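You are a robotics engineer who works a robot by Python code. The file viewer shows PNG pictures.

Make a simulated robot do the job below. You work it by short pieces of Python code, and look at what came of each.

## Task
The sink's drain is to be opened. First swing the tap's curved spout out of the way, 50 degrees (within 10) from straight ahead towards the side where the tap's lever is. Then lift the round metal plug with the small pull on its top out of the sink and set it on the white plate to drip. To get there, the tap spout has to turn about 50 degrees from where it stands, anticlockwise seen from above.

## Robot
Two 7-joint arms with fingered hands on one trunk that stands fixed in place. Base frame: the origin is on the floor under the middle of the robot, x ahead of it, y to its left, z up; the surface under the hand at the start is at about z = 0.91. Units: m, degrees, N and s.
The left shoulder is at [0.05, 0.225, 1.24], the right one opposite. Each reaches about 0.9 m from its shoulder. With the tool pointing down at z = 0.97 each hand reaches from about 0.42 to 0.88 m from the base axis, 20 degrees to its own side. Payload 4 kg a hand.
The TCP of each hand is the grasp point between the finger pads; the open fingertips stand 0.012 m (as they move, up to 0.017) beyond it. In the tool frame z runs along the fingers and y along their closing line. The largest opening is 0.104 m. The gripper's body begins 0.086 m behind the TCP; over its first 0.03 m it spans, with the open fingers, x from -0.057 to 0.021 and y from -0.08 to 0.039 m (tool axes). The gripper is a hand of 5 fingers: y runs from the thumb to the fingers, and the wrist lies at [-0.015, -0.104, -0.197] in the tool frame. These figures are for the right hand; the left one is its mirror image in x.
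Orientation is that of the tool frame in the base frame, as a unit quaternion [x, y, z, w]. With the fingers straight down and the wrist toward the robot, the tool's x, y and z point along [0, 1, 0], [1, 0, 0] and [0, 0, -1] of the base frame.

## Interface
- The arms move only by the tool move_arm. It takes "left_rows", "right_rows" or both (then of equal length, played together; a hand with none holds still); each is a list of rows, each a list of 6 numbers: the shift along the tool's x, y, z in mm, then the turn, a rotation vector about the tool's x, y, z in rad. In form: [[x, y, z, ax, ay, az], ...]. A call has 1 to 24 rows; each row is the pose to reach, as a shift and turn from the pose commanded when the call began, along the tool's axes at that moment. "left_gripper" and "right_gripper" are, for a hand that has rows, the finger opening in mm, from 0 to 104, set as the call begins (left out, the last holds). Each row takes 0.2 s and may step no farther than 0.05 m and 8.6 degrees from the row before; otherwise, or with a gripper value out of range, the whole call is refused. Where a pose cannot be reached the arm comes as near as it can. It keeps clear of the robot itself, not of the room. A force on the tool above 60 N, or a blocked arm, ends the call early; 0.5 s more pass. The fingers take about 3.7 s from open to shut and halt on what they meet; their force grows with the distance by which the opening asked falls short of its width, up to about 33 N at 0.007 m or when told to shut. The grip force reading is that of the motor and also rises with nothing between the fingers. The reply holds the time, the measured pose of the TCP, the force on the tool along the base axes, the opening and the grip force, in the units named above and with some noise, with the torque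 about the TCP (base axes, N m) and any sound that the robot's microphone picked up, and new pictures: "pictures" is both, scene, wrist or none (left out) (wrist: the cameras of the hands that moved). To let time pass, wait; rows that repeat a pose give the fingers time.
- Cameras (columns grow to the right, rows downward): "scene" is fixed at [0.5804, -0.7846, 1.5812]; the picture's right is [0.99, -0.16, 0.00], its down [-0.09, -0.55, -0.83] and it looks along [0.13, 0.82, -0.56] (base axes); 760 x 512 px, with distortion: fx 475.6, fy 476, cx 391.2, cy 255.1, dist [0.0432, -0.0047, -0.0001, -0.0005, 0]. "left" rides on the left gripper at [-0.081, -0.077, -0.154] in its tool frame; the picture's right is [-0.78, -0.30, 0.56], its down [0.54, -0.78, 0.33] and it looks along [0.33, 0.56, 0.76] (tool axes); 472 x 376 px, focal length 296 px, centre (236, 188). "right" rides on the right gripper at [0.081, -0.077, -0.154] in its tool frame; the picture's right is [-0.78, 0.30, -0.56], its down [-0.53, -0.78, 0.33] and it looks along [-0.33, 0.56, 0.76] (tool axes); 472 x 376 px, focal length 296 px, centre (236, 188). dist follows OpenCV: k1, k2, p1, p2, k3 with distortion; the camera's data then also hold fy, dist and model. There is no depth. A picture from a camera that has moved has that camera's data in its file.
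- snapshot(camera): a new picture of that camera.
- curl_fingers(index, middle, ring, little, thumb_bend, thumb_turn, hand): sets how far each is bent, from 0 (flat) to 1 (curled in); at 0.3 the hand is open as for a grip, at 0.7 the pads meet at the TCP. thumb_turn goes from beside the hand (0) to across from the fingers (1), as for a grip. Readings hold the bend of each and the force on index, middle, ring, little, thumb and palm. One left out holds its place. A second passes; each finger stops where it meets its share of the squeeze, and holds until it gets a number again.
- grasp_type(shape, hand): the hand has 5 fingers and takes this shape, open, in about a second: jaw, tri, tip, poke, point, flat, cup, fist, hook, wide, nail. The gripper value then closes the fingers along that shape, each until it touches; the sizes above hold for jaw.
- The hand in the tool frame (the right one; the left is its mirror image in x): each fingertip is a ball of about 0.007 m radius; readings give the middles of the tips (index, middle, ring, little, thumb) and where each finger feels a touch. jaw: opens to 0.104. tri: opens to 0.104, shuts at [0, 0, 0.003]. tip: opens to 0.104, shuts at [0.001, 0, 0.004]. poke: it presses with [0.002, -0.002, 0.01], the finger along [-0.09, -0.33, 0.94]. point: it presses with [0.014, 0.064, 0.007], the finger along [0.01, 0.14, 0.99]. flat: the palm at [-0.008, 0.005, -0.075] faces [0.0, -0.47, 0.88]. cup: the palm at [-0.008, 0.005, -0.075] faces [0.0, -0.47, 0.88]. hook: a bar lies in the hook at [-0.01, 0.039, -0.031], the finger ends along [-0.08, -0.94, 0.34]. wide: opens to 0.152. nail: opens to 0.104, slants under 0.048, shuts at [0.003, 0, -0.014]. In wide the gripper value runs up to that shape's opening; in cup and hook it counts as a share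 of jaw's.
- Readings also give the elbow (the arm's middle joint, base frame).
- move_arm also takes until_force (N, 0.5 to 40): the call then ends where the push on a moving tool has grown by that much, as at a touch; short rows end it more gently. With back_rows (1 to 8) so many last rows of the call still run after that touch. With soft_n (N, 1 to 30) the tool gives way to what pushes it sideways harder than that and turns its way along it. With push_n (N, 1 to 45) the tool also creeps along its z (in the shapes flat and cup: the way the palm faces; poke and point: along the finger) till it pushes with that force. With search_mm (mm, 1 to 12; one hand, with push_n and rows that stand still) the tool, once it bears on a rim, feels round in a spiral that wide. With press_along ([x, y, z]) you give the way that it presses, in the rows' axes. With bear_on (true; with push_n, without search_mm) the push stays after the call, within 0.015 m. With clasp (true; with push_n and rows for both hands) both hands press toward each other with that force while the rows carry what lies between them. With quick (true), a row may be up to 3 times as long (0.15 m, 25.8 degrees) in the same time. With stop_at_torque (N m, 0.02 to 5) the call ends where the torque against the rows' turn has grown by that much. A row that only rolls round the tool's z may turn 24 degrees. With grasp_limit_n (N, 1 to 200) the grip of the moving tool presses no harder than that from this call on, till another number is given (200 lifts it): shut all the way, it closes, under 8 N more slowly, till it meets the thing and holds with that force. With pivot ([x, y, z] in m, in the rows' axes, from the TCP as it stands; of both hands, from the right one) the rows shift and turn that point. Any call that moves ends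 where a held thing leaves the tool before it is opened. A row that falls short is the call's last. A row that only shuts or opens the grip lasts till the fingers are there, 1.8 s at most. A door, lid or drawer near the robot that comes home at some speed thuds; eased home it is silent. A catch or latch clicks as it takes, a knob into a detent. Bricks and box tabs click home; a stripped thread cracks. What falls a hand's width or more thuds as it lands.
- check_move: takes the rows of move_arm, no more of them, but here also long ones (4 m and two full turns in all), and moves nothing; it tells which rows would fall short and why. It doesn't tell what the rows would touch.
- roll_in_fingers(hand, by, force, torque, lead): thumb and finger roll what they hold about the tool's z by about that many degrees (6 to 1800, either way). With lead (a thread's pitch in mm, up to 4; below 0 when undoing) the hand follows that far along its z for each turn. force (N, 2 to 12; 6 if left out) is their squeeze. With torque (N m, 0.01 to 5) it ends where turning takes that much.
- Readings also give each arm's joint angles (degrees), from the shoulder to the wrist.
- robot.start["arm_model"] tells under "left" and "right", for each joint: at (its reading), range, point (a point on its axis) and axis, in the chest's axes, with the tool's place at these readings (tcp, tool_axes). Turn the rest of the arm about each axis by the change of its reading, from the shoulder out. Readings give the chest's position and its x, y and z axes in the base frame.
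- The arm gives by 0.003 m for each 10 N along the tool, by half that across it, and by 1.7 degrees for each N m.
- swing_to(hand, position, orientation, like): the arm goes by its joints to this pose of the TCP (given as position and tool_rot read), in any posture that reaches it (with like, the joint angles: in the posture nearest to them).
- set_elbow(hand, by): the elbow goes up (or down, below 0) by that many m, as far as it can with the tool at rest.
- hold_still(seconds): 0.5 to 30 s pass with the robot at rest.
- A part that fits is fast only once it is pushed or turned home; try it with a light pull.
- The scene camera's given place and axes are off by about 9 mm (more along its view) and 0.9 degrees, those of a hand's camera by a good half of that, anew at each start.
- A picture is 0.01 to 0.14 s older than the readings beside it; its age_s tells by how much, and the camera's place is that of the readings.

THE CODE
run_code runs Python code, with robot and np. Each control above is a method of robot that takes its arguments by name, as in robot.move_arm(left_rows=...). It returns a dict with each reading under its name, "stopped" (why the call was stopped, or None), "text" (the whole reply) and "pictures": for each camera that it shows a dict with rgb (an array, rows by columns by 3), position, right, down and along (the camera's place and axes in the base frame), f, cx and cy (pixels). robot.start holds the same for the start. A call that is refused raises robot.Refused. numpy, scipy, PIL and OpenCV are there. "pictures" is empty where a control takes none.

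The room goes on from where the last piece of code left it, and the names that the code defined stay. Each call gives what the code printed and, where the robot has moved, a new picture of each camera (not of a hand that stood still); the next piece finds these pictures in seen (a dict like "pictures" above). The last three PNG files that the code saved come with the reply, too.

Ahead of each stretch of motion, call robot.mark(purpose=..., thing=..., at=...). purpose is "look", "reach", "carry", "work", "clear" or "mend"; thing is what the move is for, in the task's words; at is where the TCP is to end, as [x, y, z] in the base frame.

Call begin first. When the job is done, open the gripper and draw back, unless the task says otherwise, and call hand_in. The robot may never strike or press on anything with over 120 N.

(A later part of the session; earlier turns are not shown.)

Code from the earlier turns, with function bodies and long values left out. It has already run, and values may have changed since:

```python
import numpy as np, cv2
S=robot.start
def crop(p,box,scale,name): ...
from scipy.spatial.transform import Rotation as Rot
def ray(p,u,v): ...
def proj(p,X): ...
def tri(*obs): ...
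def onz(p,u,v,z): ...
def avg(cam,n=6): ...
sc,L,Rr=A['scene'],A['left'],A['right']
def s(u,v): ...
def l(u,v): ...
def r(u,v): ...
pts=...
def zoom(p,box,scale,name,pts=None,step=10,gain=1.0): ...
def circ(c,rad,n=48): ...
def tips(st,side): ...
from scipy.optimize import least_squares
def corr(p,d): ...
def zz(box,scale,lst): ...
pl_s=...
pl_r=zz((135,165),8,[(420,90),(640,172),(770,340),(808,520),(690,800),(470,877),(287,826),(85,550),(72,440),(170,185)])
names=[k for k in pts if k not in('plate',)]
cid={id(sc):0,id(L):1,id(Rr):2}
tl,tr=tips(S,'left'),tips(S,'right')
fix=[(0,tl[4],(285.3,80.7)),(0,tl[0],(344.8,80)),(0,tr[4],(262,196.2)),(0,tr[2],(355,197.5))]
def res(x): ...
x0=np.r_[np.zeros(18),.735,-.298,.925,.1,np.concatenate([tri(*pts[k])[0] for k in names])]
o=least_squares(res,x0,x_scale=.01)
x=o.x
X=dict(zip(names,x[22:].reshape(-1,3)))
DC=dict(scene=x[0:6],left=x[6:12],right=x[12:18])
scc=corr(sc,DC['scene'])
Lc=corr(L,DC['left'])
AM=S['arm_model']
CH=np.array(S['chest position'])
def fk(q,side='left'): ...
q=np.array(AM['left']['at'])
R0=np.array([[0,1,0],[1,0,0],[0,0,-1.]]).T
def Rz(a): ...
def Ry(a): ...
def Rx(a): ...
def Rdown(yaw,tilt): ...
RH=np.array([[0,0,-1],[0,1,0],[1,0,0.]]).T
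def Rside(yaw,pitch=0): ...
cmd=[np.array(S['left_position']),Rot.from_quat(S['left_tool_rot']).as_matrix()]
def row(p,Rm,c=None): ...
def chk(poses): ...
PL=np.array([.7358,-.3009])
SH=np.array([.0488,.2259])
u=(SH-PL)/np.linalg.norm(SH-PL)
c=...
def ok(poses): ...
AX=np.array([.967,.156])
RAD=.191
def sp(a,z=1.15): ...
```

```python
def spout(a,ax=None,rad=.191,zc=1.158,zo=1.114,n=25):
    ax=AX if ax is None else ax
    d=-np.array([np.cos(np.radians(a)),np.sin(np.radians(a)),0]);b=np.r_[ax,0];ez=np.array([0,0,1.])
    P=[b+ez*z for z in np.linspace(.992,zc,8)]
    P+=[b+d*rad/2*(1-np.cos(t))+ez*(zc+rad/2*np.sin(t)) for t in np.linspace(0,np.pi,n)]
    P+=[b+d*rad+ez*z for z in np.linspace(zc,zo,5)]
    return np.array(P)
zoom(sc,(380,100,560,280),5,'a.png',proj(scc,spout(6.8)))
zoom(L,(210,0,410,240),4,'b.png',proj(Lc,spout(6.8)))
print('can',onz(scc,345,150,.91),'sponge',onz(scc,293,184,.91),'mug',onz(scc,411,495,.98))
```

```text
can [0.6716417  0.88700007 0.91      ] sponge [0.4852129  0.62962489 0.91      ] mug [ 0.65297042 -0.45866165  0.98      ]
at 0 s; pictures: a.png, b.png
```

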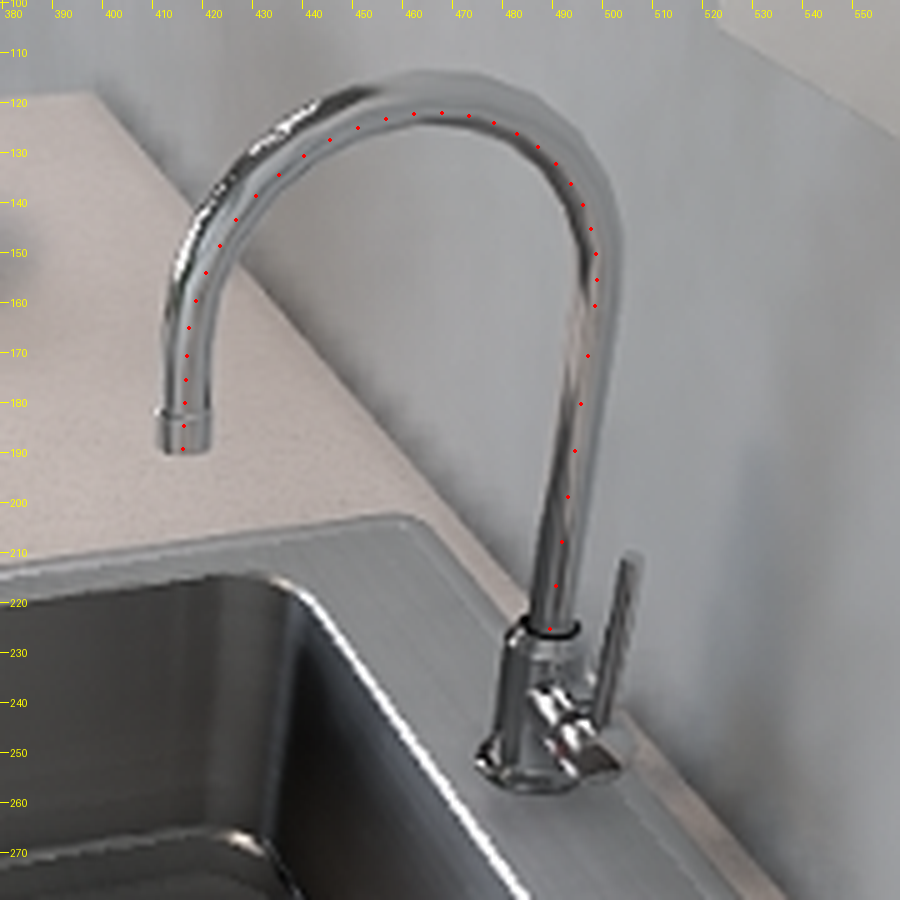

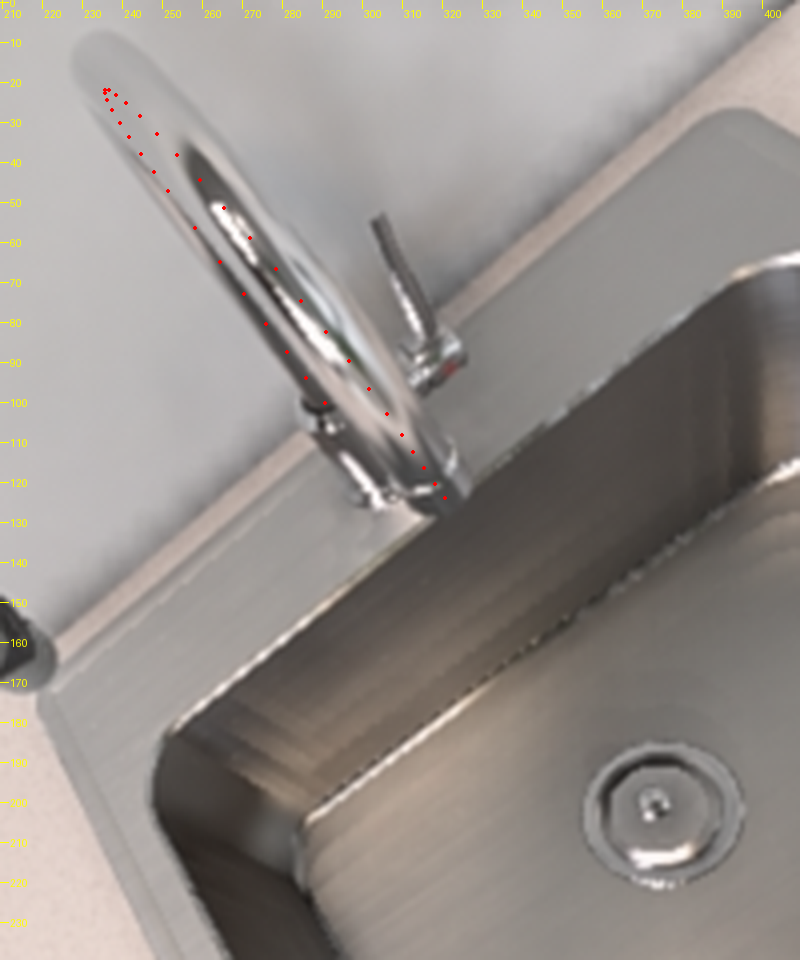

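```python
from scipy.spatial.transform import Slerp
def ease(n):
    t=np.arange(1,n+1)/n;return .35*t+.65*(t*t*(3-2*t))
def slerp(Ra,Rb,t):return Ra@Rot.from_rotvec(Rot.from_matrix(Ra.T@Rb).as_rotvec()*t).as_matrix()
def bez(P,t):
    P=[np.array(p,float) for p in P]
    while len(P)>1:P=[a*(1-t)+b*t for a,b in zip(P,P[1:])]
    return P[0]
def line(p,Rm,n,via=()):
    return [(bez([cmd[0],*via,p],t),slerp(cmd[1],Rm,t)) for t in ease(n)]
def show(r):
    print('stopped',r['stopped']);print('\n'.join(t for t in r['text'].split('\n') if not t.startswith(('right','chest'))))
def go(poses,**kw):
    global last
    last=robot.move_arm(left_rows=[row(*p) for p in poses],**kw)
    if last['stopped'] or 'soft_n' in kw or 'push_n' in kw:
        cmd[:]=[np.array(last['left_position']),Rot.from_quat(last['left_tool_rot']).as_matrix()]
    else: cmd[:]=[np.array(poses[-1][0],float),poses[-1][1]]
    show(last);print('aim',np.round(poses[-1][0],4),'rot err',np.degrees(Rot.from_matrix(Rot.from_quat(last['left_tool_rot']).as_matrix()@poses[-1][1].T).as_rotvec()).round(2))
    return last
G=sp(6.8,1.155);Rg=Rside(-70)
path=line(G-Rg[:,2]*.065,Rg,16,via=[[.71,.26,1.19]])
c=chk(path+[(sp(6.8+50*t,1.155),Rside(-70+50*t)) for t in np.linspace(0,1,8)]);print(c['text'])
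if 'every row is in reach' in c['text']:
    robot.mark(purpose='reach',thing="tap's curved spout",at=G.tolist())
    go(path,left_gripper=70)
```

```text
every row is in reach
left fingertips at the last pose, as now bent (base frame): [[0.886, 0.049, 1.162], [0.887, 0.05, 1.145], [0.883, 0.052, 1.128], [0.864, 0.056, 1.113], [0.845, -0.06, 1.156]]
stopped None
time_s: 3.6
left_position: [0.755, 0.1934, 1.1547]
left_tool_rot: [0.404, 0.581, -0.405, 0.578]
left_ft_force: [-0.2, 0.0, 0.1]
left_torque: [0.01, -0.02, 0.01]
left_grip_width: 0.0717
left_gripper_force: 0.1
left_shape: jaw
left_bend: [0.43, 0.43, 0.43, 0.43, 0.42, 0.99]
left_finger forces: [0.1, 0.0, 0.0, 0.0, 0.0, 0.0]
left_fingertips: [[-0.006, 0.0418, 0.0044], [0.0112, 0.0418, 0.0044], [0.0271, 0.0434, -0.0004], [0.0434, 0.0447, -0.0129], [-0.0002, -0.043, 0.0034]]
left_joint angles: [58.8, 44.2, -54.5, 75.9, -57.8, 11.3, -146.0]
left_elbow: [0.2812, 0.4547, 1.1123]
left joints allow a turn about the tool's z of: [10.0, -110.0]
aim [0.7551 0.1945 1.155 ] rot err [0.07 0.25 0.17]
at 4 s; pictures: scene, left
```

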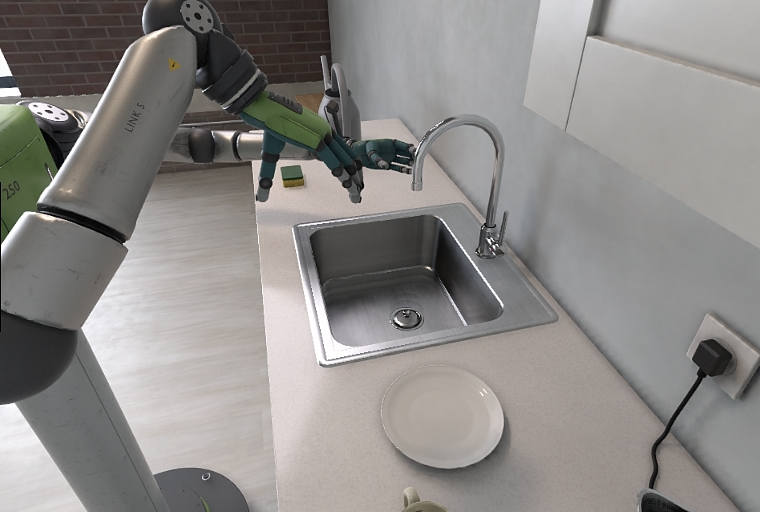

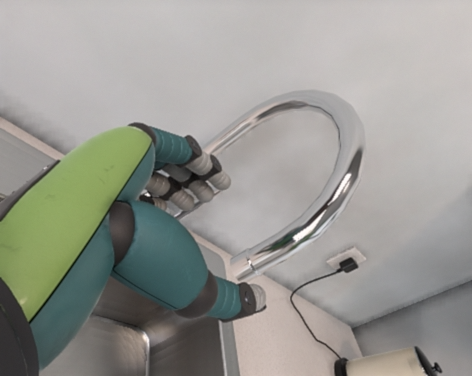

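```python
L1=avg('left');S1=avg('scene');st1=last
L1c=corr(L1,DC['left'])
zoom(L1,(140,70,400,330),4,'a.png',np.vstack([proj(L1c,spout(6.8,zc=1.165)),proj(L1c,tips(last,'left')),proj(L1c,np.array([X['sock1'],X['sock2'],X['sock3']]))]),step=20)
zoom(S1,(340,100,520,260),5,'b.png',np.vstack([proj(scc,spout(6.8,zc=1.165)),proj(scc,tips(last,'left'))]))
```

```text
at 4 s; pictures: a.png, b.png
```

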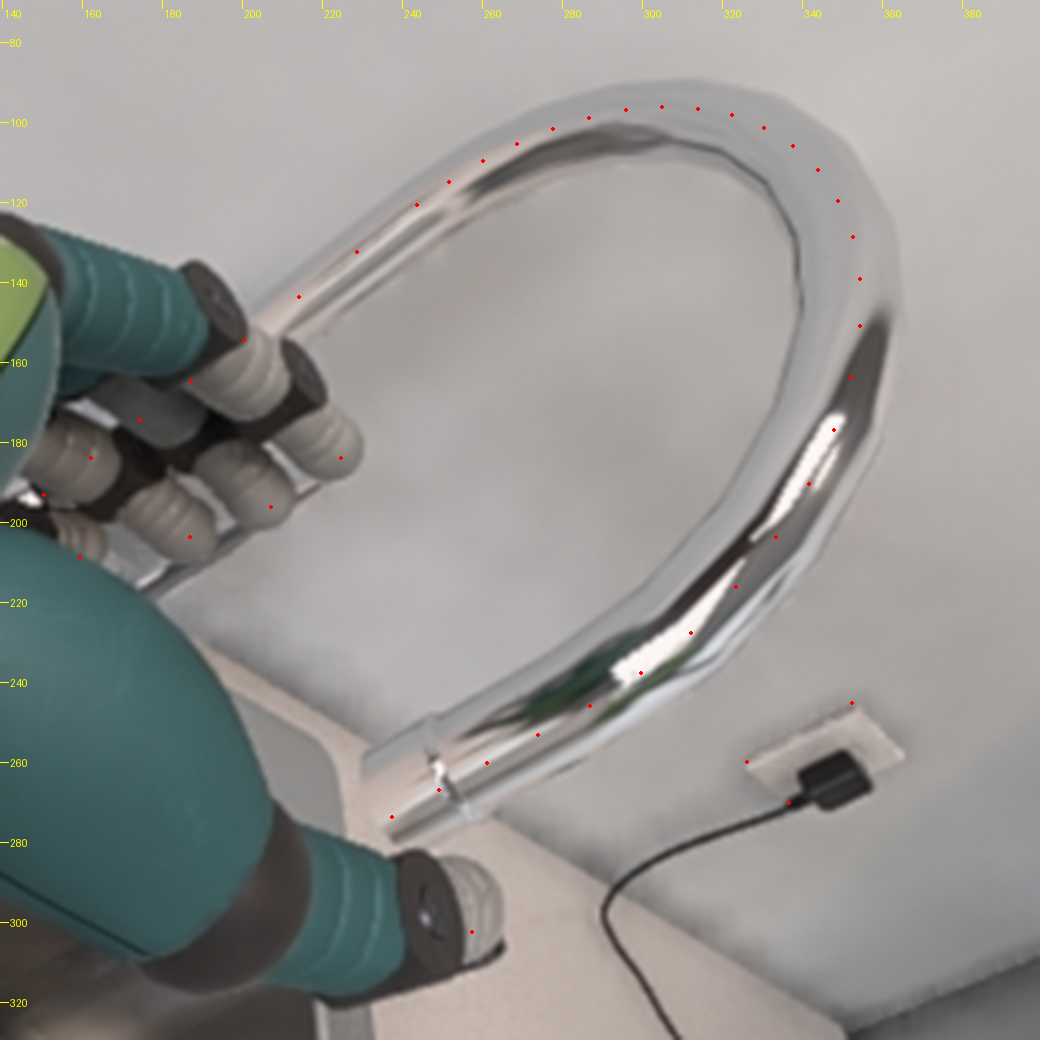

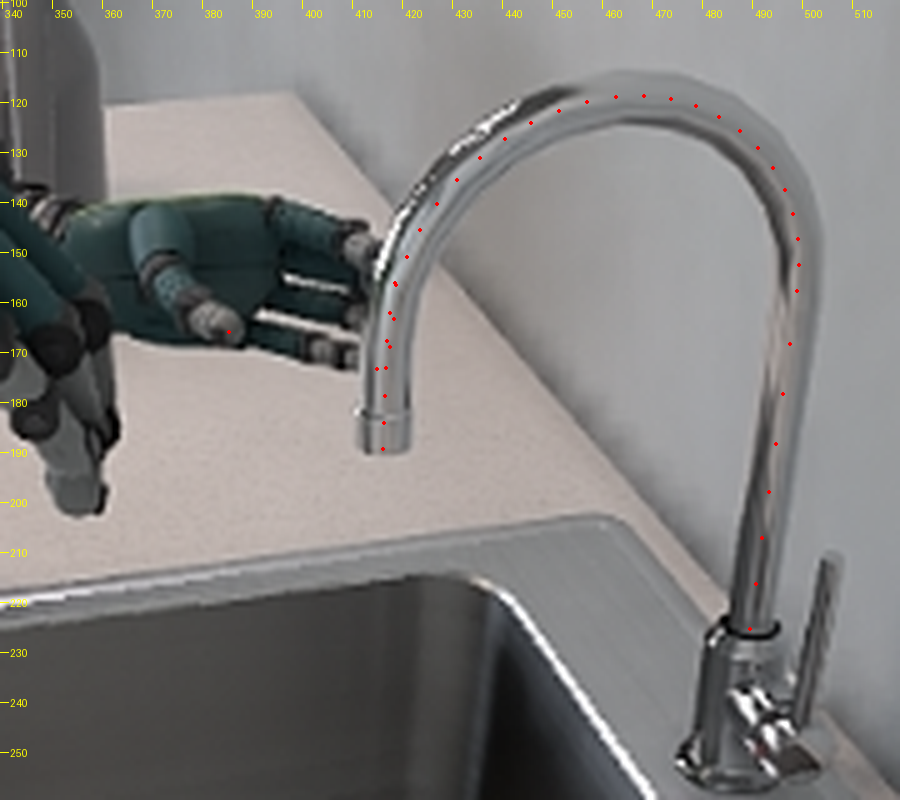

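```python
G=sp(6.5,1.155)+np.array([.001,0,0])
go(line(G,Rg,6),left_gripper=44)
go([(G,Rg)],left_gripper=0,grasp_limit_n=14)
```

```text
stopped None
time_s: 5.3
left_position: [0.7792, 0.1341, 1.1556]
left_tool_rot: [0.404, 0.581, -0.405, 0.578]
left_ft_force: [0.5, 0.2, -0.2]
left_torque: [-0.01, 0.03, -0.04]
left_grip_width: 0.043
left_gripper_force: 0.0
left_shape: jaw
left_bend: [0.53, 0.53, 0.53, 0.53, 0.54, 1.0]
left_finger forces: [0.0, 0.0, 0.1, 0.0, 0.0, 0.1]
left_fingertips: [[-0.0063, 0.0285, 0.0037], [0.0109, 0.0294, 0.0034], [0.0265, 0.0296, -0.0003], [0.0426, 0.0312, -0.0124], [-0.0007, -0.0296, 0.0031]]
left_joint angles: [65.9, 38.1, -64.6, 71.8, -61.2, 5.3, -139.6]
left_elbow: [0.3144, 0.428, 1.1296]
left joints allow a turn about the tool's z of: [10.0, -100.0]
aim [0.7782 0.1344 1.155 ] rot err [0.07 0.25 0.17]
stopped None
time_s: 7.2
left_position: [0.7793, 0.1343, 1.1556]
left_tool_rot: [0.406, 0.58, -0.405, 0.579]
left_ft_force: [0.2, 0.0, 0.5]
left_mean force: [0.68, 0.1, 0.12]
left_torque: [0.03, -0.09, 0.05]
left_grip_width: 0.0159
left_gripper_force: 14.3
left_shape: jaw
left_bend: [0.64, 0.64, 0.64, 0.69, 0.62, 1.0]
left_finger forces: [7.7, 3.5, 3.0, 0.1, 13.1, 0.0]
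left_fingertips: [[-0.0064, 0.0141, 0.0048], [0.0112, 0.0151, 0.0049], [0.027, 0.0148, 0.0009], [0.0427, 0.0113, -0.0119], [0.0002, -0.0174, 0.0028]]
left_touch: [[-0.0069, 0.0099, 0.004], [0.0111, 0.0095, 0.004], [0.0263, 0.0095, 0.0019], -, [0.0001, -0.0126, 0.0036]]
left_joint angles: [65.8, 38.1, -64.5, 71.8, -61.2, 5.2, -139.8]
left_elbow: [0.3128, 0.4267, 1.13]
left joints allow a turn about the tool's z of: [10.0, -100.0]
aim [0.7782 0.1344 1.155 ] rot err [0.11 0.02 0.04]
at 7 s; pictures: scene, left
```

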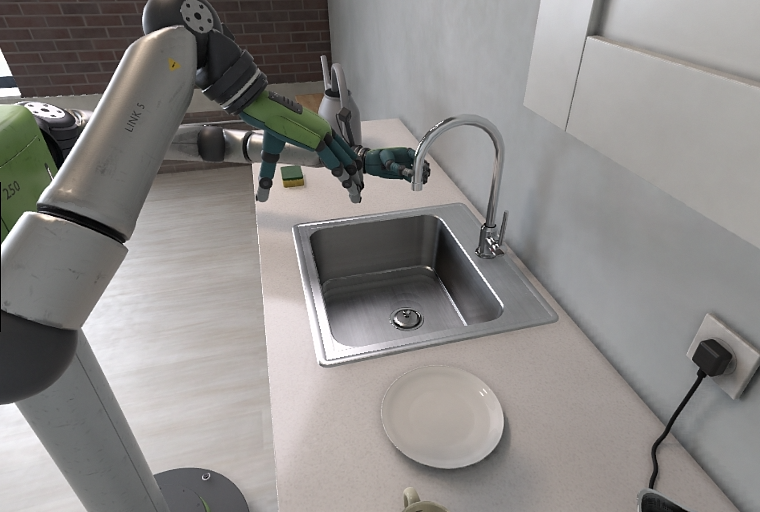

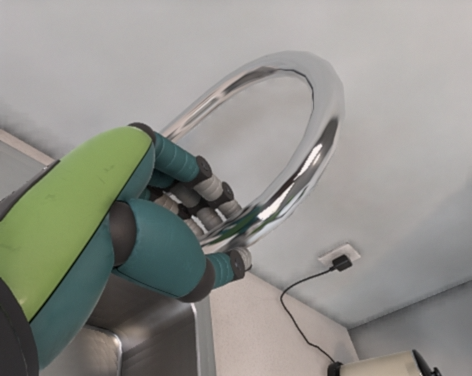

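```python
ax3=np.array([.968,.156,1.155])
path=[(ax3+Rz(50*t)@(G-ax3),Rz(50*t)@Rg) for t in ease(20)]
c=chk(path);print(c['text'])
if 'every row is in reach' in c['text']:
    robot.mark(purpose='work',thing="tap's curved spout",at=path[-1][0].tolist())
    go(path)
```

```text
every row is in reach
left fingertips at the last pose, as now bent (base frame): [[0.873, 0.008, 1.162], [0.872, 0.009, 1.145], [0.869, 0.01, 1.129], [0.856, 0.011, 1.113], [0.86, -0.022, 1.156]]
stopped None
time_s: 11.8
left_position: [0.8635, -0.0048, 1.1556]
left_tool_rot: [0.122, 0.697, -0.123, 0.696]
left_ft_force: [-2.2, -2.5, -0.5]
left_torque: [0.02, 0.0, 0.04]
left_grip_width: 0.0159
left_gripper_force: 14.6
left_shape: jaw
left_bend: [0.65, 0.65, 0.65, 0.69, 0.61, 1.0]
left_finger forces: [6.8, 2.8, 2.1, 0.0, 14.8, 0.0]
left_fingertips: [[-0.0062, 0.0127, 0.0037], [0.0118, 0.0143, 0.0034], [0.0271, 0.0128, 0.0003], [0.0427, 0.0113, -0.0119], [0.0, -0.0204, 0.0028]]
left_touch: [[-0.0058, 0.0071, 0.005], [0.0112, 0.0082, 0.0044], [0.0277, 0.0086, 0.0008], -, [0.0009, -0.0152, 0.0029]]
left_joint angles: [84.9, -4.9, -102.4, 39.4, 0.0, -61.8, -167.0]
left_elbow: [0.3979, 0.1794, 1.2067]
left joints allow a turn about the tool's z of: [60.0, -280.0]
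aim [ 0.8626 -0.0033  1.155 ] rot err [-0.07  0.09  0.05]
at 12 s; pictures: scene, left
```

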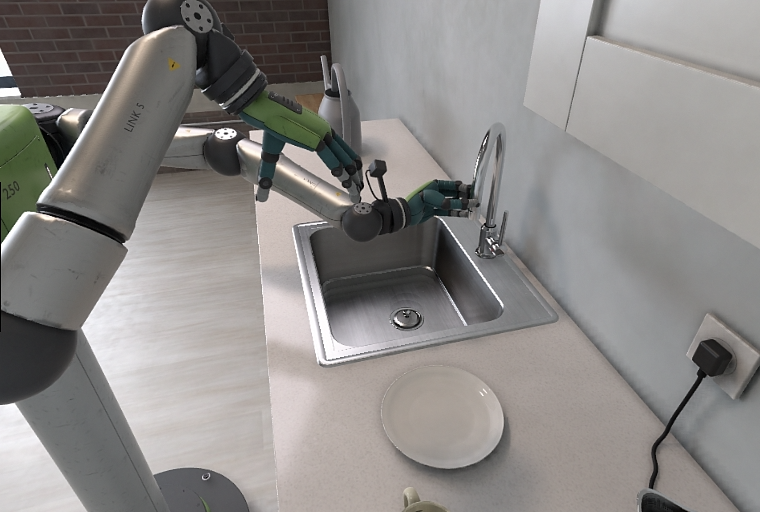

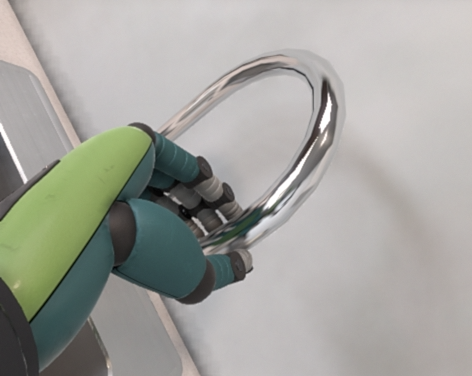

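```python
S2=avg('scene');L2=avg('left')
zoom(S2,(420,100,540,270),6,'a.png',np.vstack([proj(scc,spout(a,zc=1.165)) for a in (46,56,66)]))
RG=np.array(AM['left']['range'])
def ik(p,Rm,q0,w=1e-4):
    def f(q):
        a,b,_=fk(q);return np.r_[(a-p),.2*Rot.from_matrix(b@Rm.T).as_rotvec(),w*np.radians(q-q0)*10]
    o=least_squares(f,np.clip(q0,RG[:,0]+.1,RG[:,1]-.1),bounds=(RG[:,0],RG[:,1]));return o.x,np.linalg.norm(o.fun[:6])
KN=X['knob'].copy()
Rp=Rdown(-3,12);Rs=cmd[1].copy();p0=cmd[0].copy()
top=KN+[-.01,0,.17]
def away(n=24):
    out=[]
    for t in ease(n):
        s_=np.clip((t-.12)/.88,0,1)
        out.append((bez([p0,p0-Rs[:,2]*.15,[.72,.131,1.08],top],t),slerp(Rs,Rp,s_)))
    return out
path=away()
print(chk(path)['text'])
print(chk(path[1:]+[(KN,Rp)])['text'])
q=np.array(last['left_joint angles'])
for p,Rm in path+[(KN+[0,0,z],Rp) for z in (.12,.08,.04,0)]:
    q,e=ik(p,Rm,q);P=fk(q)[2];print(p.round(3),q.round(),round(e,4),P[3].round(3),P[5].round(3))
```

```text
left hand would fall short: row 13, 14, 15, 16, 17, 18, 19, 20, 21, 22, 23, 24 (row 13: joint 3, 7 at its end (1 is at the shoulder); short by 0.007 m and 5.0 degrees; another posture of the arm reaches the last pose)
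left fingertips at the last pose, as now bent (base frame): [[0.768, 0.124, 0.934], [0.769, 0.141, 0.934], [0.768, 0.157, 0.937], [0.765, 0.173, 0.949], [0.735, 0.132, 0.928]]
left hand would fall short: row 12, 13, 14, 15, 16, 17, 18, 19, 20, 21, 22, 23, 24 (row 12: joint 3, 7 at its end (1 is at the shoulder); short by 0.007 m and 5.0 degrees; another posture of the arm reaches the last pose)
left fingertips at the last pose, as now bent (base frame): [[0.778, 0.124, 0.764], [0.779, 0.141, 0.764], [0.779, 0.157, 0.767], [0.775, 0.173, 0.779], [0.746, 0.132, 0.758]]
[ 0.855 -0.     1.155] [  85.   -3. -103.   43.   -0.  -64. -167.] 0.0 [0.396 0.188 1.207] [ 0.634 -0.031  1.14 ]
[0.846 0.003 1.155] [  85.   -1. -103.   48.   -0.  -66. -166.] 0.0 [0.397 0.202 1.209] [ 0.624 -0.027  1.14 ]
[0.834 0.008 1.154] [  86.    2. -103.   54.   -1.  -69. -166.] 0.0 [0.398 0.218 1.211] [ 0.613 -0.023  1.139]
[0.822 0.014 1.152] [  86.    4. -103.   59.   -1.  -72. -166.] 0.0 [0.398 0.233 1.213] [ 0.601 -0.017  1.137]
[0.809 0.021 1.15 ] [  87.    8. -104.   65.   -0.  -73. -168.] 0.0 [0.397 0.255 1.219] [ 0.587 -0.004  1.139]
[0.797 0.028 1.147] [  89.   12. -105.   72.    1.  -73. -172.] 0.0 [0.395 0.278 1.228] [0.574 0.013 1.143]
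[0.785 0.037 1.143] [  94.   14. -112.   77.    5.  -72. -172.] 0.0 [0.392 0.294 1.256] [0.561 0.032 1.146]
[0.774 0.046 1.137] [  99.   16. -119.   82.    9.  -70. -172.] 0.0 [0.388 0.304 1.285] [0.55 0.05 1.15]
[0.764 0.055 1.13 ] [ 104.   16. -126.   86.   12.  -67. -172.] 0.0 [0.381 0.309 1.314] [0.542 0.069 1.153]
[0.755 0.064 1.121] [ 109.   16. -133.   89.   14.  -62. -172.] 0.0 [0.374 0.309 1.341] [0.535 0.087 1.156]
[0.748 0.074 1.111] [ 114.   15. -140.   91.   15.  -58. -172.] 0.0 [0.368 0.305 1.364] [0.532 0.104 1.159]
[0.743 0.083 1.099] [ 117.   13. -146.   92.   16.  -53. -172.] 0.0 [0.362 0.296 1.383] [0.53  0.119 1.16 ]
[0.739 0.092 1.086] [ 116.   16. -147.   93.   10.  -50. -172.] 0.0145 [0.361 0.311 1.375] [0.53  0.139 1.149]
[0.737 0.1   1.072] [ 114.   19. -147.   92.    3.  -46. -172.] 0.0297 [0.361 0.329 1.363] [0.534 0.162 1.136]
[0.736 0.107 1.057] [ 112.   22. -147.   90.   -5.  -39. -172.] 0.0425 [0.36  0.345 1.35 ] [0.545 0.186 1.127]
[0.736 0.113 1.042] [ 111.   23. -147.   86.  -13.  -31. -172.] 0.0515 [0.359 0.355 1.341] [0.561 0.209 1.123]
[0.737 0.119 1.025] [ 109.   24. -147.   81.  -19.  -22. -172.] 0.0571 [0.36  0.358 1.333] [0.577 0.225 1.123]
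[0.739 0.123 1.009] [ 108.   23. -147.   77.  -24.  -15. -172.] 0.0599 [0.363 0.354 1.327] [0.594 0.233 1.123]
[0.742 0.126 0.993] [ 107.   22. -147.   73.  -29.   -8. -172.] 0.0608 [0.368 0.347 1.321] [0.609 0.235 1.123]
[0.744 0.128 0.978] [ 105.   20. -147.   68.  -32.   -3. -172.] 0.0604 [0.373 0.337 1.314] [0.622 0.233 1.122]
[0.747 0.13  0.964] [  95.   26. -120.   76. -139.   37.  -88.] 0.0 [0.371 0.364 1.262] [0.593 0.162 1.123]
[0.75  0.131 0.952] [  95.   24. -122.   73. -136.   36.  -92.] 0.0 [0.375 0.353 1.261] [0.601 0.159 1.116]
[0.752 0.131 0.942] [  95.   22. -123.   71. -133.   35.  -96.] 0.0 [0.379 0.344 1.259] [0.607 0.156 1.11 ]
[0.754 0.131 0.934] [  95.   21. -124.   69. -130.   34.  -99.] 0.0 [0.381 0.336 1.257] [0.612 0.154 1.105]
[0.764 0.131 0.884] [  88.   18. -124.   61. -133.   30.  -98.] 0.0 [0.386 0.318 1.22 ] [0.622 0.154 1.055]
[0.764 0.131 0.844] [  83.   16. -124.   56. -137.   28.  -96.] 0.0 [0.386 0.306 1.19 ] [0.622 0.154 1.015]
[0.764 0.131 0.804] [  78.   13. -124.   49. -140.   25.  -94.] 0.0 [0.384 0.29  1.16 ] [0.622 0.154 0.975]
[0.764 0.131 0.764] [  73.   10. -124.   40. -141.   21.  -94.] 0.0 [0.377 0.268 1.126] [0.622 0.154 0.935]
at 12 s; pictures: scene, a.png
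```

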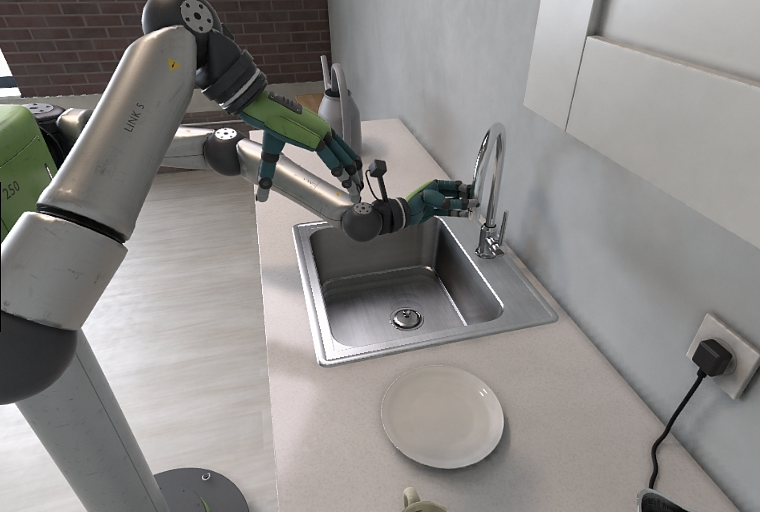

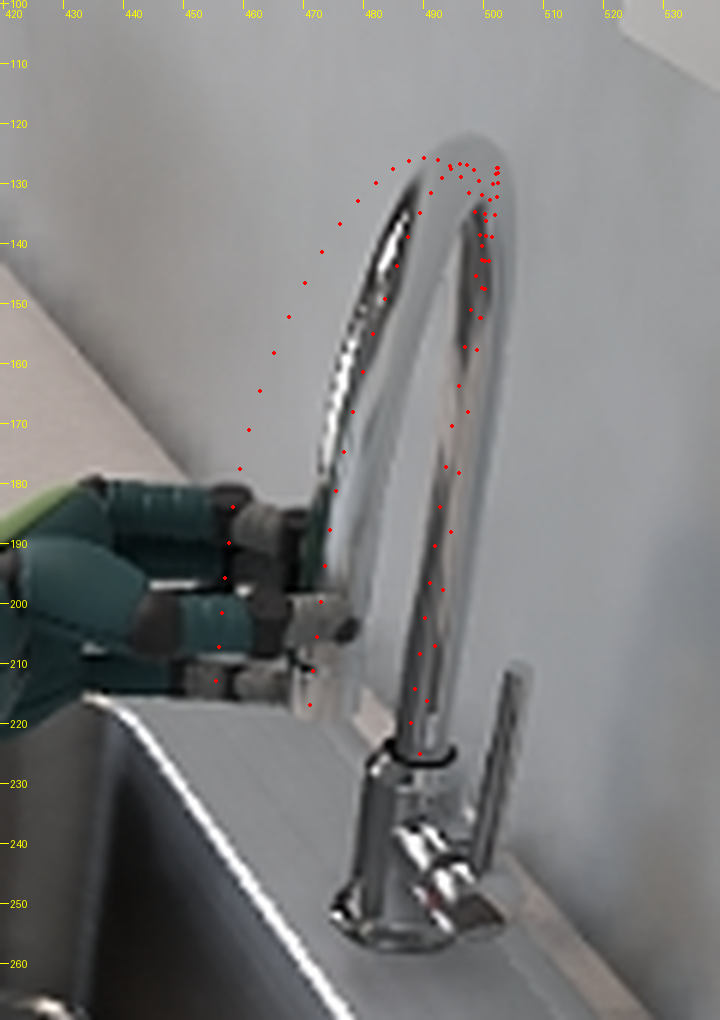

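```python
q0=np.array(last['left_joint angles'])
qb,_=ik(p0-Rs[:,2]*.05,Rs,q0)
qt,_=ik(top,Rp,np.array([85,25,-100,69,-115,25,-110.]));print(qb.round(),qt.round())
for t in np.linspace(0,1,11):
    q=qb+(qt-qb)*t;p,Rm,P=fk(q);print(p.round(3),Rm[:,2].round(2),q.round())
def rbez(Rl,t):
    Rl=list(Rl)
    while len(Rl)>1:Rl=[slerp(a,b,t) for a,b in zip(Rl,Rl[1:])]
    return Rl[0]
SPT=spout(57.5,zc=1.165,n=60)
hp=np.array([[x_,y_,z_] for x_,y_,z_ in[(-.006,.038,.004),(.011,.038,.004),(.027,.04,0),(.043,.04,-.012),(0,-.038,.003),(-.012,.05,-.02),(-.012,.04,-.05)]])
def away2(ym,pm,t0,n=24):
    out=[]
    for t in np.arange(1,n+1)/n:
        t=.7*t+.3*t*t*(3-2*t)
        s_=np.clip((t-t0)/(1-t0),0,1)
        out.append((bez([p0,p0-Rs[:,2]*.13,pm,top],t),rbez([Rs,Rside(ym),Rside(ym),Rp],s_)))
    return out
for ym in(-70,-85,-100):
  for pm in([.75,.06,1.1],[.74,.131,1.1]):
    path=away2(ym,pm,.03)
    cl=min(np.linalg.norm((hp@Rm.T+p)[:,None]-SPT[None],axis=2).min() for p,Rm in path)
    st=max(np.degrees(Rot.from_matrix(a[1].T@b[1]).magnitude()) for a,b in zip(path,path[1:]))
    print(ym,pm,round(cl,3),round(st,1),chk(path[1:]+[(KN,Rp)])['text'].split('\n')[0])
```

```text
[  86.    5. -103.   61.   -1.  -73. -166.] [  87.   25. -110.   69. -135.   40. -108.]
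[0.816 0.014 1.155] [ 0.94 -0.34  0.  ] [  86.    5. -103.   61.   -1.  -73. -166.]
[ 0.816 -0.022  1.183] [ 0.83 -0.55  0.11] [  86.    7. -104.   62.  -14.  -62. -160.]
[ 0.804 -0.059  1.194] [ 0.67 -0.74  0.12] [  87.    9. -104.   63.  -28.  -51. -155.]
[ 0.783 -0.091  1.185] [ 0.49 -0.87  0.04] [  87.   11. -105.   63.  -41.  -39. -149.]
[ 0.76  -0.111  1.157] [ 0.33 -0.94 -0.12] [  87.   13. -106.   64.  -54.  -28. -143.]
[ 0.739 -0.115  1.114] [ 0.19 -0.93 -0.32] [  87.   15. -106.   65.  -68.  -17. -137.]
[ 0.726 -0.099  1.063] [ 0.11 -0.84 -0.53] [  87.   17. -107.   66.  -81.   -5. -131.]
[ 0.721 -0.063  1.012] [ 0.07 -0.69 -0.72] [  87.   19. -108.   67.  -94.    6. -126.]
[ 0.726 -0.01   0.969] [ 0.08 -0.49 -0.87] [  87.   21. -108.   67. -108.   17. -120.]
[0.738 0.057 0.941] [ 0.13 -0.26 -0.96] [  87.   23. -109.   68. -121.   29. -114.]
[0.754 0.131 0.934] [ 0.21 -0.01 -0.98] [  87.   25. -110.   69. -135.   40. -108.]
-70 [0.75, 0.06, 1.1] 0.039 8.5 left hand would fall short: row 20, 21, 22, 23, 24 (row 20: joint 3, 7 at its end (1 is at the shoulder); short by 0.018 m and 9.0 degrees; another posture of the arm reaches the last pose)
-70 [0.74, 0.131, 1.1] 0.038 8.5 left hand would fall short: row 20, 21, 22, 23, 24 (row 20: joint 3, 7 at its end (1 is at the shoulder); short by 0.016 m and 8.0 degrees; another posture of the arm reaches the last pose)
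-85 [0.75, 0.06, 1.1] 0.039 8.5 every row is in reach
-85 [0.74, 0.131, 1.1] 0.038 8.5 every row is in reach
-100 [0.75, 0.06, 1.1] 0.039 8.6 every row is in reach
-100 [0.74, 0.131, 1.1] 0.038 8.6 every row is in reach
at 12 s; pictures: scene
```

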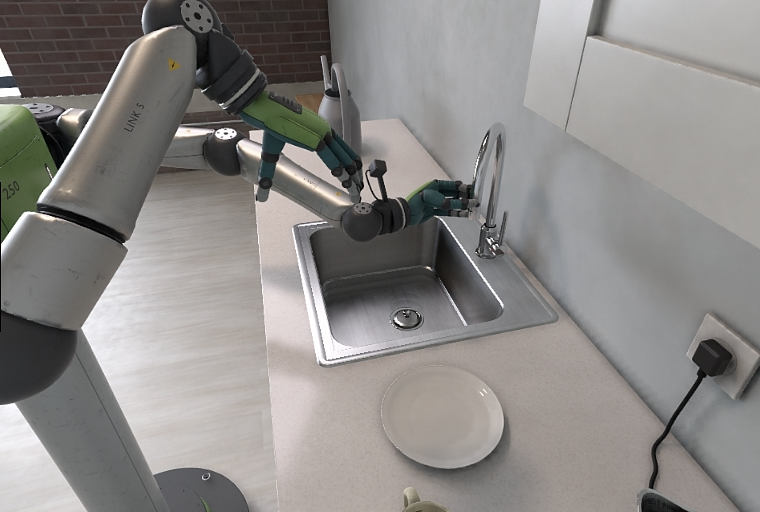

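```python
pb=p0-Rs[:,2]*.05+Rs[:,1]*-.002
robot.mark(purpose='clear',thing="tap's curved spout",at=pb.tolist())
go([(p0,Rs)]+line(pb,Rside(-30),4),left_gripper=52)
def away3(ym,n=22):
    out=[]
    for t in np.arange(1,n+1)/n:
        t=.55*t+.45*t*t*(3-2*t)
        out.append((bez([cmd[0],cmd[0]+[-.06,.03,0],[.745,.11,1.08],top],t),rbez([cmd[1],Rside(ym),Rside(ym,15),Rp],t)))
    return out
for ym in(-85,-92,-100):
    path=away3(ym)
    st=max(np.degrees(Rot.from_matrix(a[1].T@b[1]).magnitude()) for a,b in zip([cmd]+path,path))
    cl=min(np.linalg.norm((hp@Rm.T+p)[:,None]-SPT[None],axis=2).min() for p,Rm in path)
    t=chk(path+[(KN,Rp)])['text'].split('\n')[0];print(ym,st,cl,t)
    if st<8.55 and cl>.035 and 'every row' in t:
        robot.mark(purpose='reach',thing='round metal plug',at=KN.tolist())
        go(path);break
```

```text
stopped None
time_s: 14.3
left_position: [0.8155, 0.0117, 1.1557]
left_tool_rot: [0.182, 0.683, -0.183, 0.683]
left_ft_force: [0.1, 0.0, -0.7]
left_torque: [0.0, 0.03, -0.01]
left_grip_width: 0.0519
left_gripper_force: 0.1
left_shape: jaw
left_bend: [0.5, 0.5, 0.5, 0.5, 0.5, 1.0]
left_finger forces: [0.0, 0.1, 0.0, 0.0, 0.1, 0.0]
left_fingertips: [[-0.0059, 0.0332, 0.004], [0.0106, 0.0327, 0.0043], [0.0279, 0.0324, -0.0001], [0.0424, 0.0364, -0.0123], [0.0, -0.0344, 0.002]]
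left_joint angles: [87.4, 11.2, -103.7, 67.3, -3.9, -64.0, -164.2]
left_elbow: [0.3966, 0.2752, 1.2153]
left joints allow a turn about the tool's z of: [70.0, -290.0]
aim [0.8149 0.0119 1.155 ] rot err [-0.08  0.02  0.08]
-85 7.6720218603389325 0.0571015435032716 every row is in reach
stopped None
time_s: 19.2
left_position: [0.7553, 0.1293, 0.9369]
left_tool_rot: [0.72, 0.686, 0.073, 0.078]
left_ft_force: [-0.1, 0.0, 0.1]
left_torque: [-0.05, 0.01, 0.01]
left_grip_width: 0.052
left_gripper_force: 0.1
left_shape: jaw
left_bend: [0.5, 0.5, 0.5, 0.5, 0.5, 1.0]
left_finger forces: [0.0, 0.0, 0.0, 0.1, 0.0, 0.0]
left_fingertips: [[-0.0059, 0.0332, 0.004], [0.0106, 0.0327, 0.0043], [0.0279, 0.0324, -0.0001], [0.0424, 0.0364, -0.0123], [0.0, -0.0344, 0.002]]
left_joint angles: [95.7, 20.6, -125.9, 69.3, -130.6, 33.9, -97.3]
left_elbow: [0.3806, 0.3329, 1.2597]
left joints allow a turn about the tool's z of: [20.0, -80.0]
aim [0.754  0.1312 0.9342] rot err [-0.12 -0.26  0.22]
at 19 s; pictures: scene, left
```

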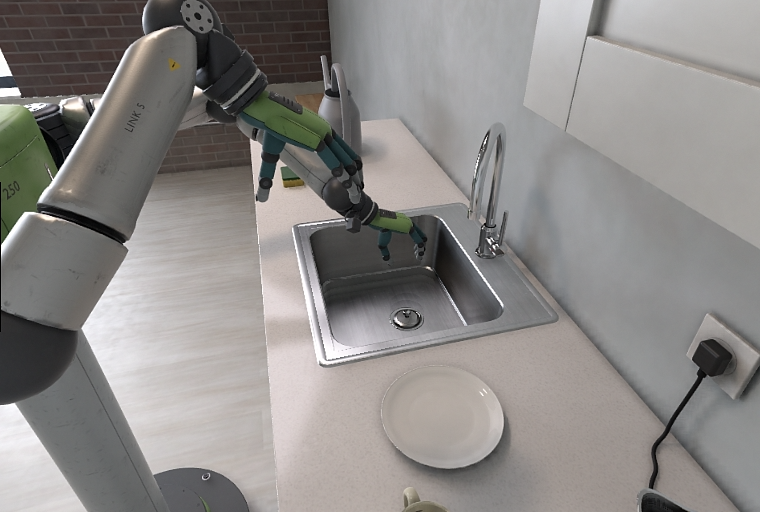

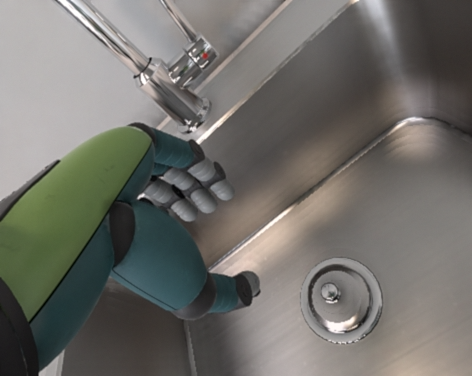

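```python
S3=avg('scene');L3=avg('left');st3=last;L3c=corr(L3,DC['left'])
zoom(L3,(285,245,400,355),8,'a.png',np.vstack([proj(L3c,KN),proj(L3c,circ(X['drain'],.045))]))
P=fk(last['left_joint angles'])[2]
zoom(S3,(260,110,530,350),4,'b.png',np.vstack([proj(scc,spout(57,zc=1.165)),proj(scc,tips(last,'left')),proj(scc,P[3:]),proj(scc,L3['position'])]),step=20)
R3=avg('right');crop(R3,(0,0,472,376),2,'c.png')
print(L3['position'],P)
```

```text
[0.6428 0.0529 1.0706] [[0.0488     0.1559     1.2413    ]
 [0.0488     0.2259     1.2413    ]
 [0.14660102 0.26286775 1.25105278]
 [0.38164062 0.33384565 1.26270965]
 [0.46515946 0.28403161 1.21697154]
 [0.61076651 0.15272928 1.10785864]
 [0.65248899 0.15074903 1.07198493]]
at 19 s; pictures: a.png, b.png, c.png
```

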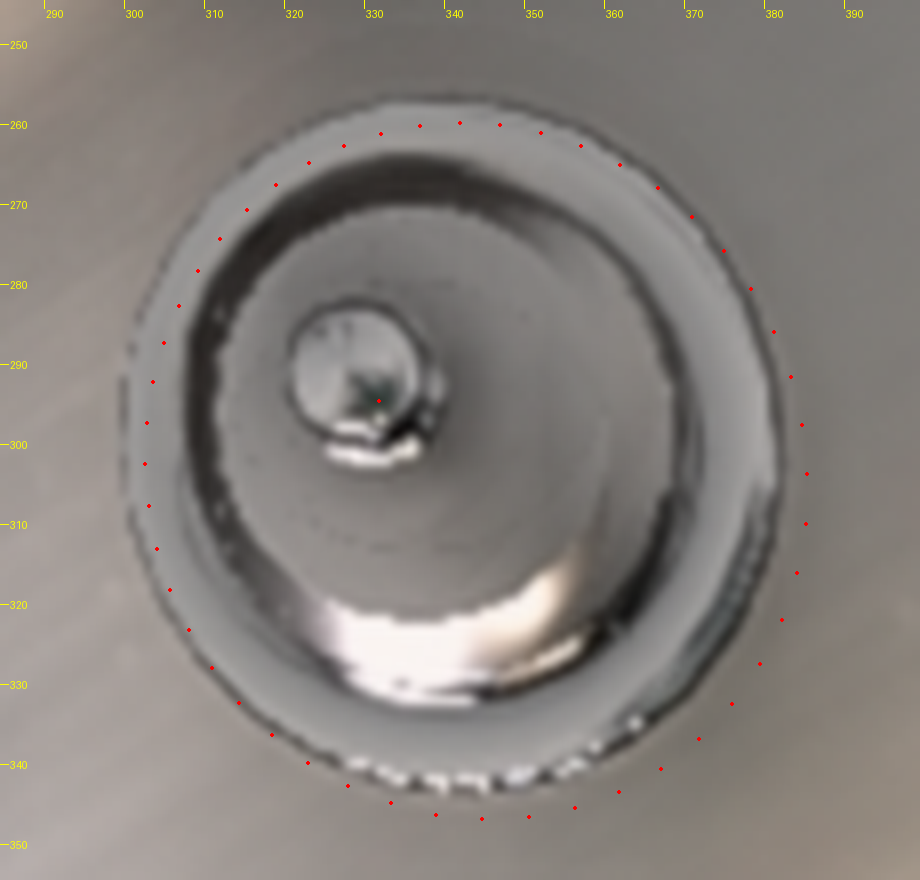

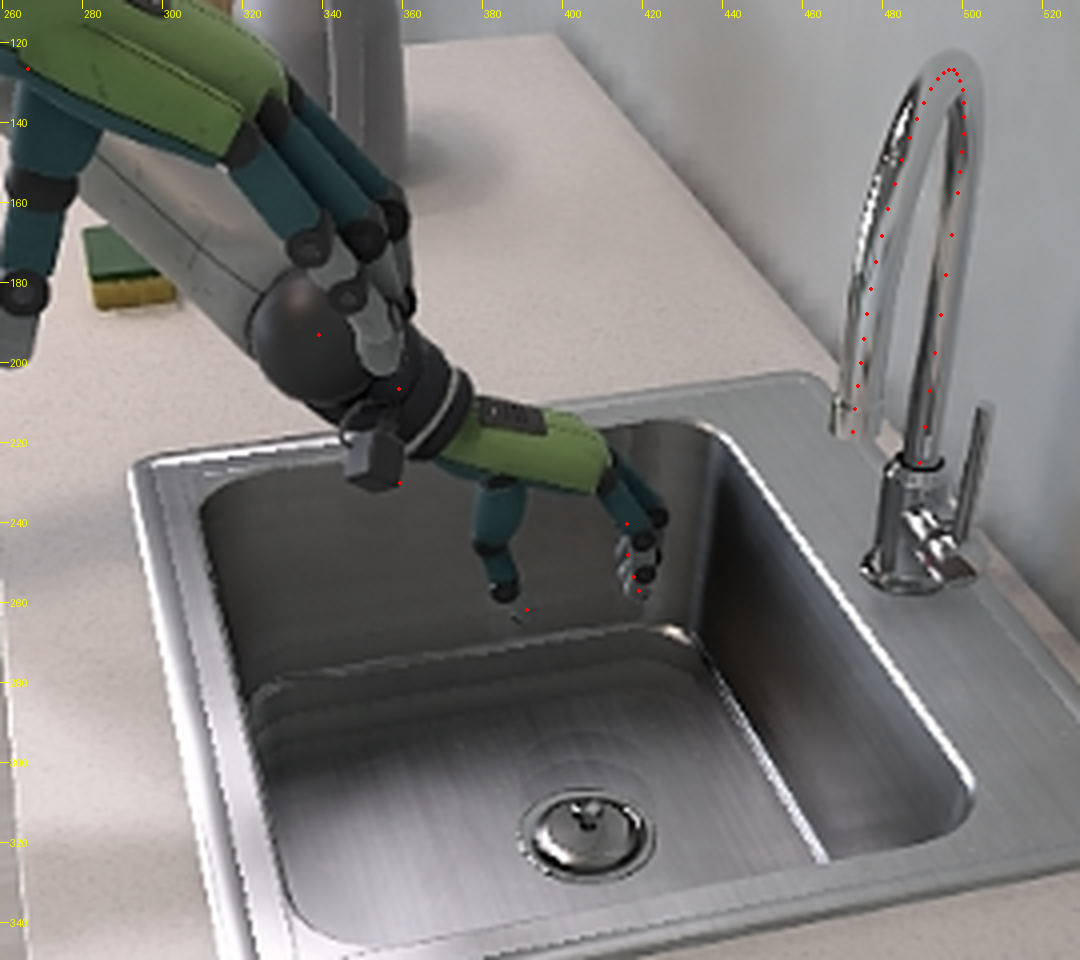

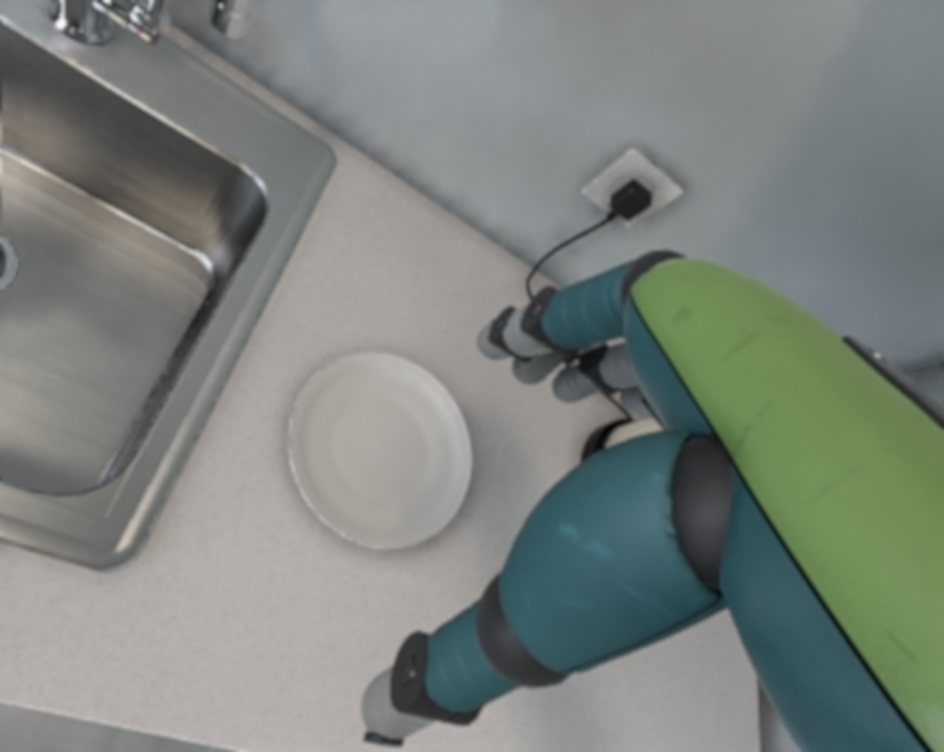

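```python
def avg(cam,n=8):
    ps=[robot.snapshot(camera=cam)['pictures'][cam] for i in range(n)]
    p=dict(ps[-1])
    for k in('rgb','position','right','down','along'):p[k]=np.mean([np.asarray(a[k],float) for a in ps],0)
    return p
L3=avg('left')
fl3=zz((285,245),8,[(440,97),(240,160),(122,400),(160,600),(300,750),(470,793),(690,690),(783,450),(720,250),(600,135)])
fl0=zz((210,0),4,[(660,741),(584,810),(665,888),(746,815),(606,762),(722,765),(606,865),(724,866)])
fls=zz((370,290),12,[(430,208),(232,350),(450,488),(650,350),(300,240),(590,250),(300,450),(590,450)])
views=[(sc,0),(L,1),(Rr,2),(L1,1),(L3,1),(R3,2)]
vid={id(v):i for i,(v,_) in enumerate(views)}
pts2={k:list(v) for k,v in pts.items() if k not in('plate','drain')}
pts2['knob']=[(sc,406.2,311.8),(L,373.2,200.2),(L3,329.2,290.8)]
pts2['sock1'].append((L1,354,246));pts2['sock2'].append((L1,326,261))
pts2['outlet'].append((L1,236.5,270.5));pts2['collar'].append((L3,143,68))
pts2['outlet2']=[(sc,472,217.5),(R3,114.5,15)]
circs=[('fl',0,fls),('fl',1,fl0),('fl',4,fl3),('pl',0,pl_s),('pl',2,pl_r)]
t1=tips(st1,'left');t3=tips(st3,'left')
fix2=fix+[(3,t1[0],(222.7,181.8)),(3,t1[1],(205.2,193.8)),(3,t1[2],(185.5,202.3)),(0,t1[4],(384.5,164.8)),(0,t3[0],(418.5,256.5))]
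def BA():
    names=list(pts2);nv=len(views)
    def unpack(x):
        dv=x[26:26+6*nv].reshape(-1,6)
        return [corr(v,x[6*i:6*i+6]+dv[j]) for j,(v,i) in enumerate(views)],dict(pl=x[18:22],fl=x[22:26]),dv,dict(zip(names,x[26+6*nv:].reshape(-1,3)))
    def res(x):
        cams,C,dv,X=unpack(x);e=list((dv/np.r_[[.0008]*3,[.002]*3]).ravel())
        for i in range(3):
            k=1 if i==0 else .55
            e+=list(x[6*i:6*i+3]/(np.array([.005,.005,.008])*k))+list(x[6*i+3:6*i+6]/(np.radians(.55)*k))
        for k in names:
            w=2 if k[0]=='c' else (.5 if k=='knob' else 1.2)
            for p,u,v in pts2[k]: e+=list((proj(cams[vid[id(p)]],X[k])[0]-[u,v])/w)
        for i,P,uv in fix2:e+=list((proj(cams[i],P)[0]-uv)/1.2)
        for k in['cBR','cFR','cFL','cBL']:e.append((X[k][2]-.913)/.004)
        e+=list((X['knob']-C['fl'][:3])[:2]/.001)+list((X['collar']-X['base'])[:2]/.002)+[(X['outlet']-X['outlet2'])[2]/.002]
        for k,i,ls in circs:
            c=C[k]
            for u,v in ls:e.append((np.linalg.norm(onz(cams[i],u,v,c[2])-c[:3])-c[3])/(.7*np.linalg.norm(cams[i]['position']-c[:3])/cams[i]['f']))
        return np.array(e)
    x0=np.r_[np.zeros(18),.735,-.298,.925,.1,.764,.131,.741,.045,np.zeros(6*nv),np.concatenate([tri(*pts2[k])[0] for k in names])]
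    o=least_squares(res,x0,x_scale=.01);cams,C,dv,X=unpack(o.x)
    print(o.cost,o.x[:18].reshape(3,6).round(4),{k:v.round(4) for k,v in C.items()})
    for k in X:print(k,X[k].round(4))
    return o.x,cams,C,X
xb,cams,C,X2=BA()
```

```text
18.66537631429842 [[-0.0082 -0.0007 -0.0041 -0.0076  0.0056 -0.0016]
 [ 0.0027  0.0042 -0.0056 -0.0045  0.0029 -0.0017]
 [ 0.0023 -0.0011  0.0067  0.0025  0.0027  0.0052]] {'pl': array([ 0.7363, -0.3032,  0.9298,  0.1004]), 'fl': array([0.7648, 0.1305, 0.7427, 0.0456])}
knob [0.7648 0.1302 0.7651]
outlet [0.7783 0.1324 1.1149]
collar [0.9667 0.1516 0.9943]
levertip [0.9728 0.0855 1.0675]
base [0.9663 0.1516 0.9112]
cBR [ 1.0344 -0.1056  0.9127]
cFR [ 0.5425 -0.1517  0.9101]
cFL [0.4896 0.3608 0.9137]
cBL [0.982  0.4154 0.913 ]
sock1 [ 1.0891 -0.355   1.1401]
sock2 [ 1.0878 -0.3553  1.0616]
sock3 [ 1.0984 -0.436   1.0577]
outlet2 [ 0.8613 -0.0084  1.1152]
at 19 s; pictures: none, as the robot has not moved
```

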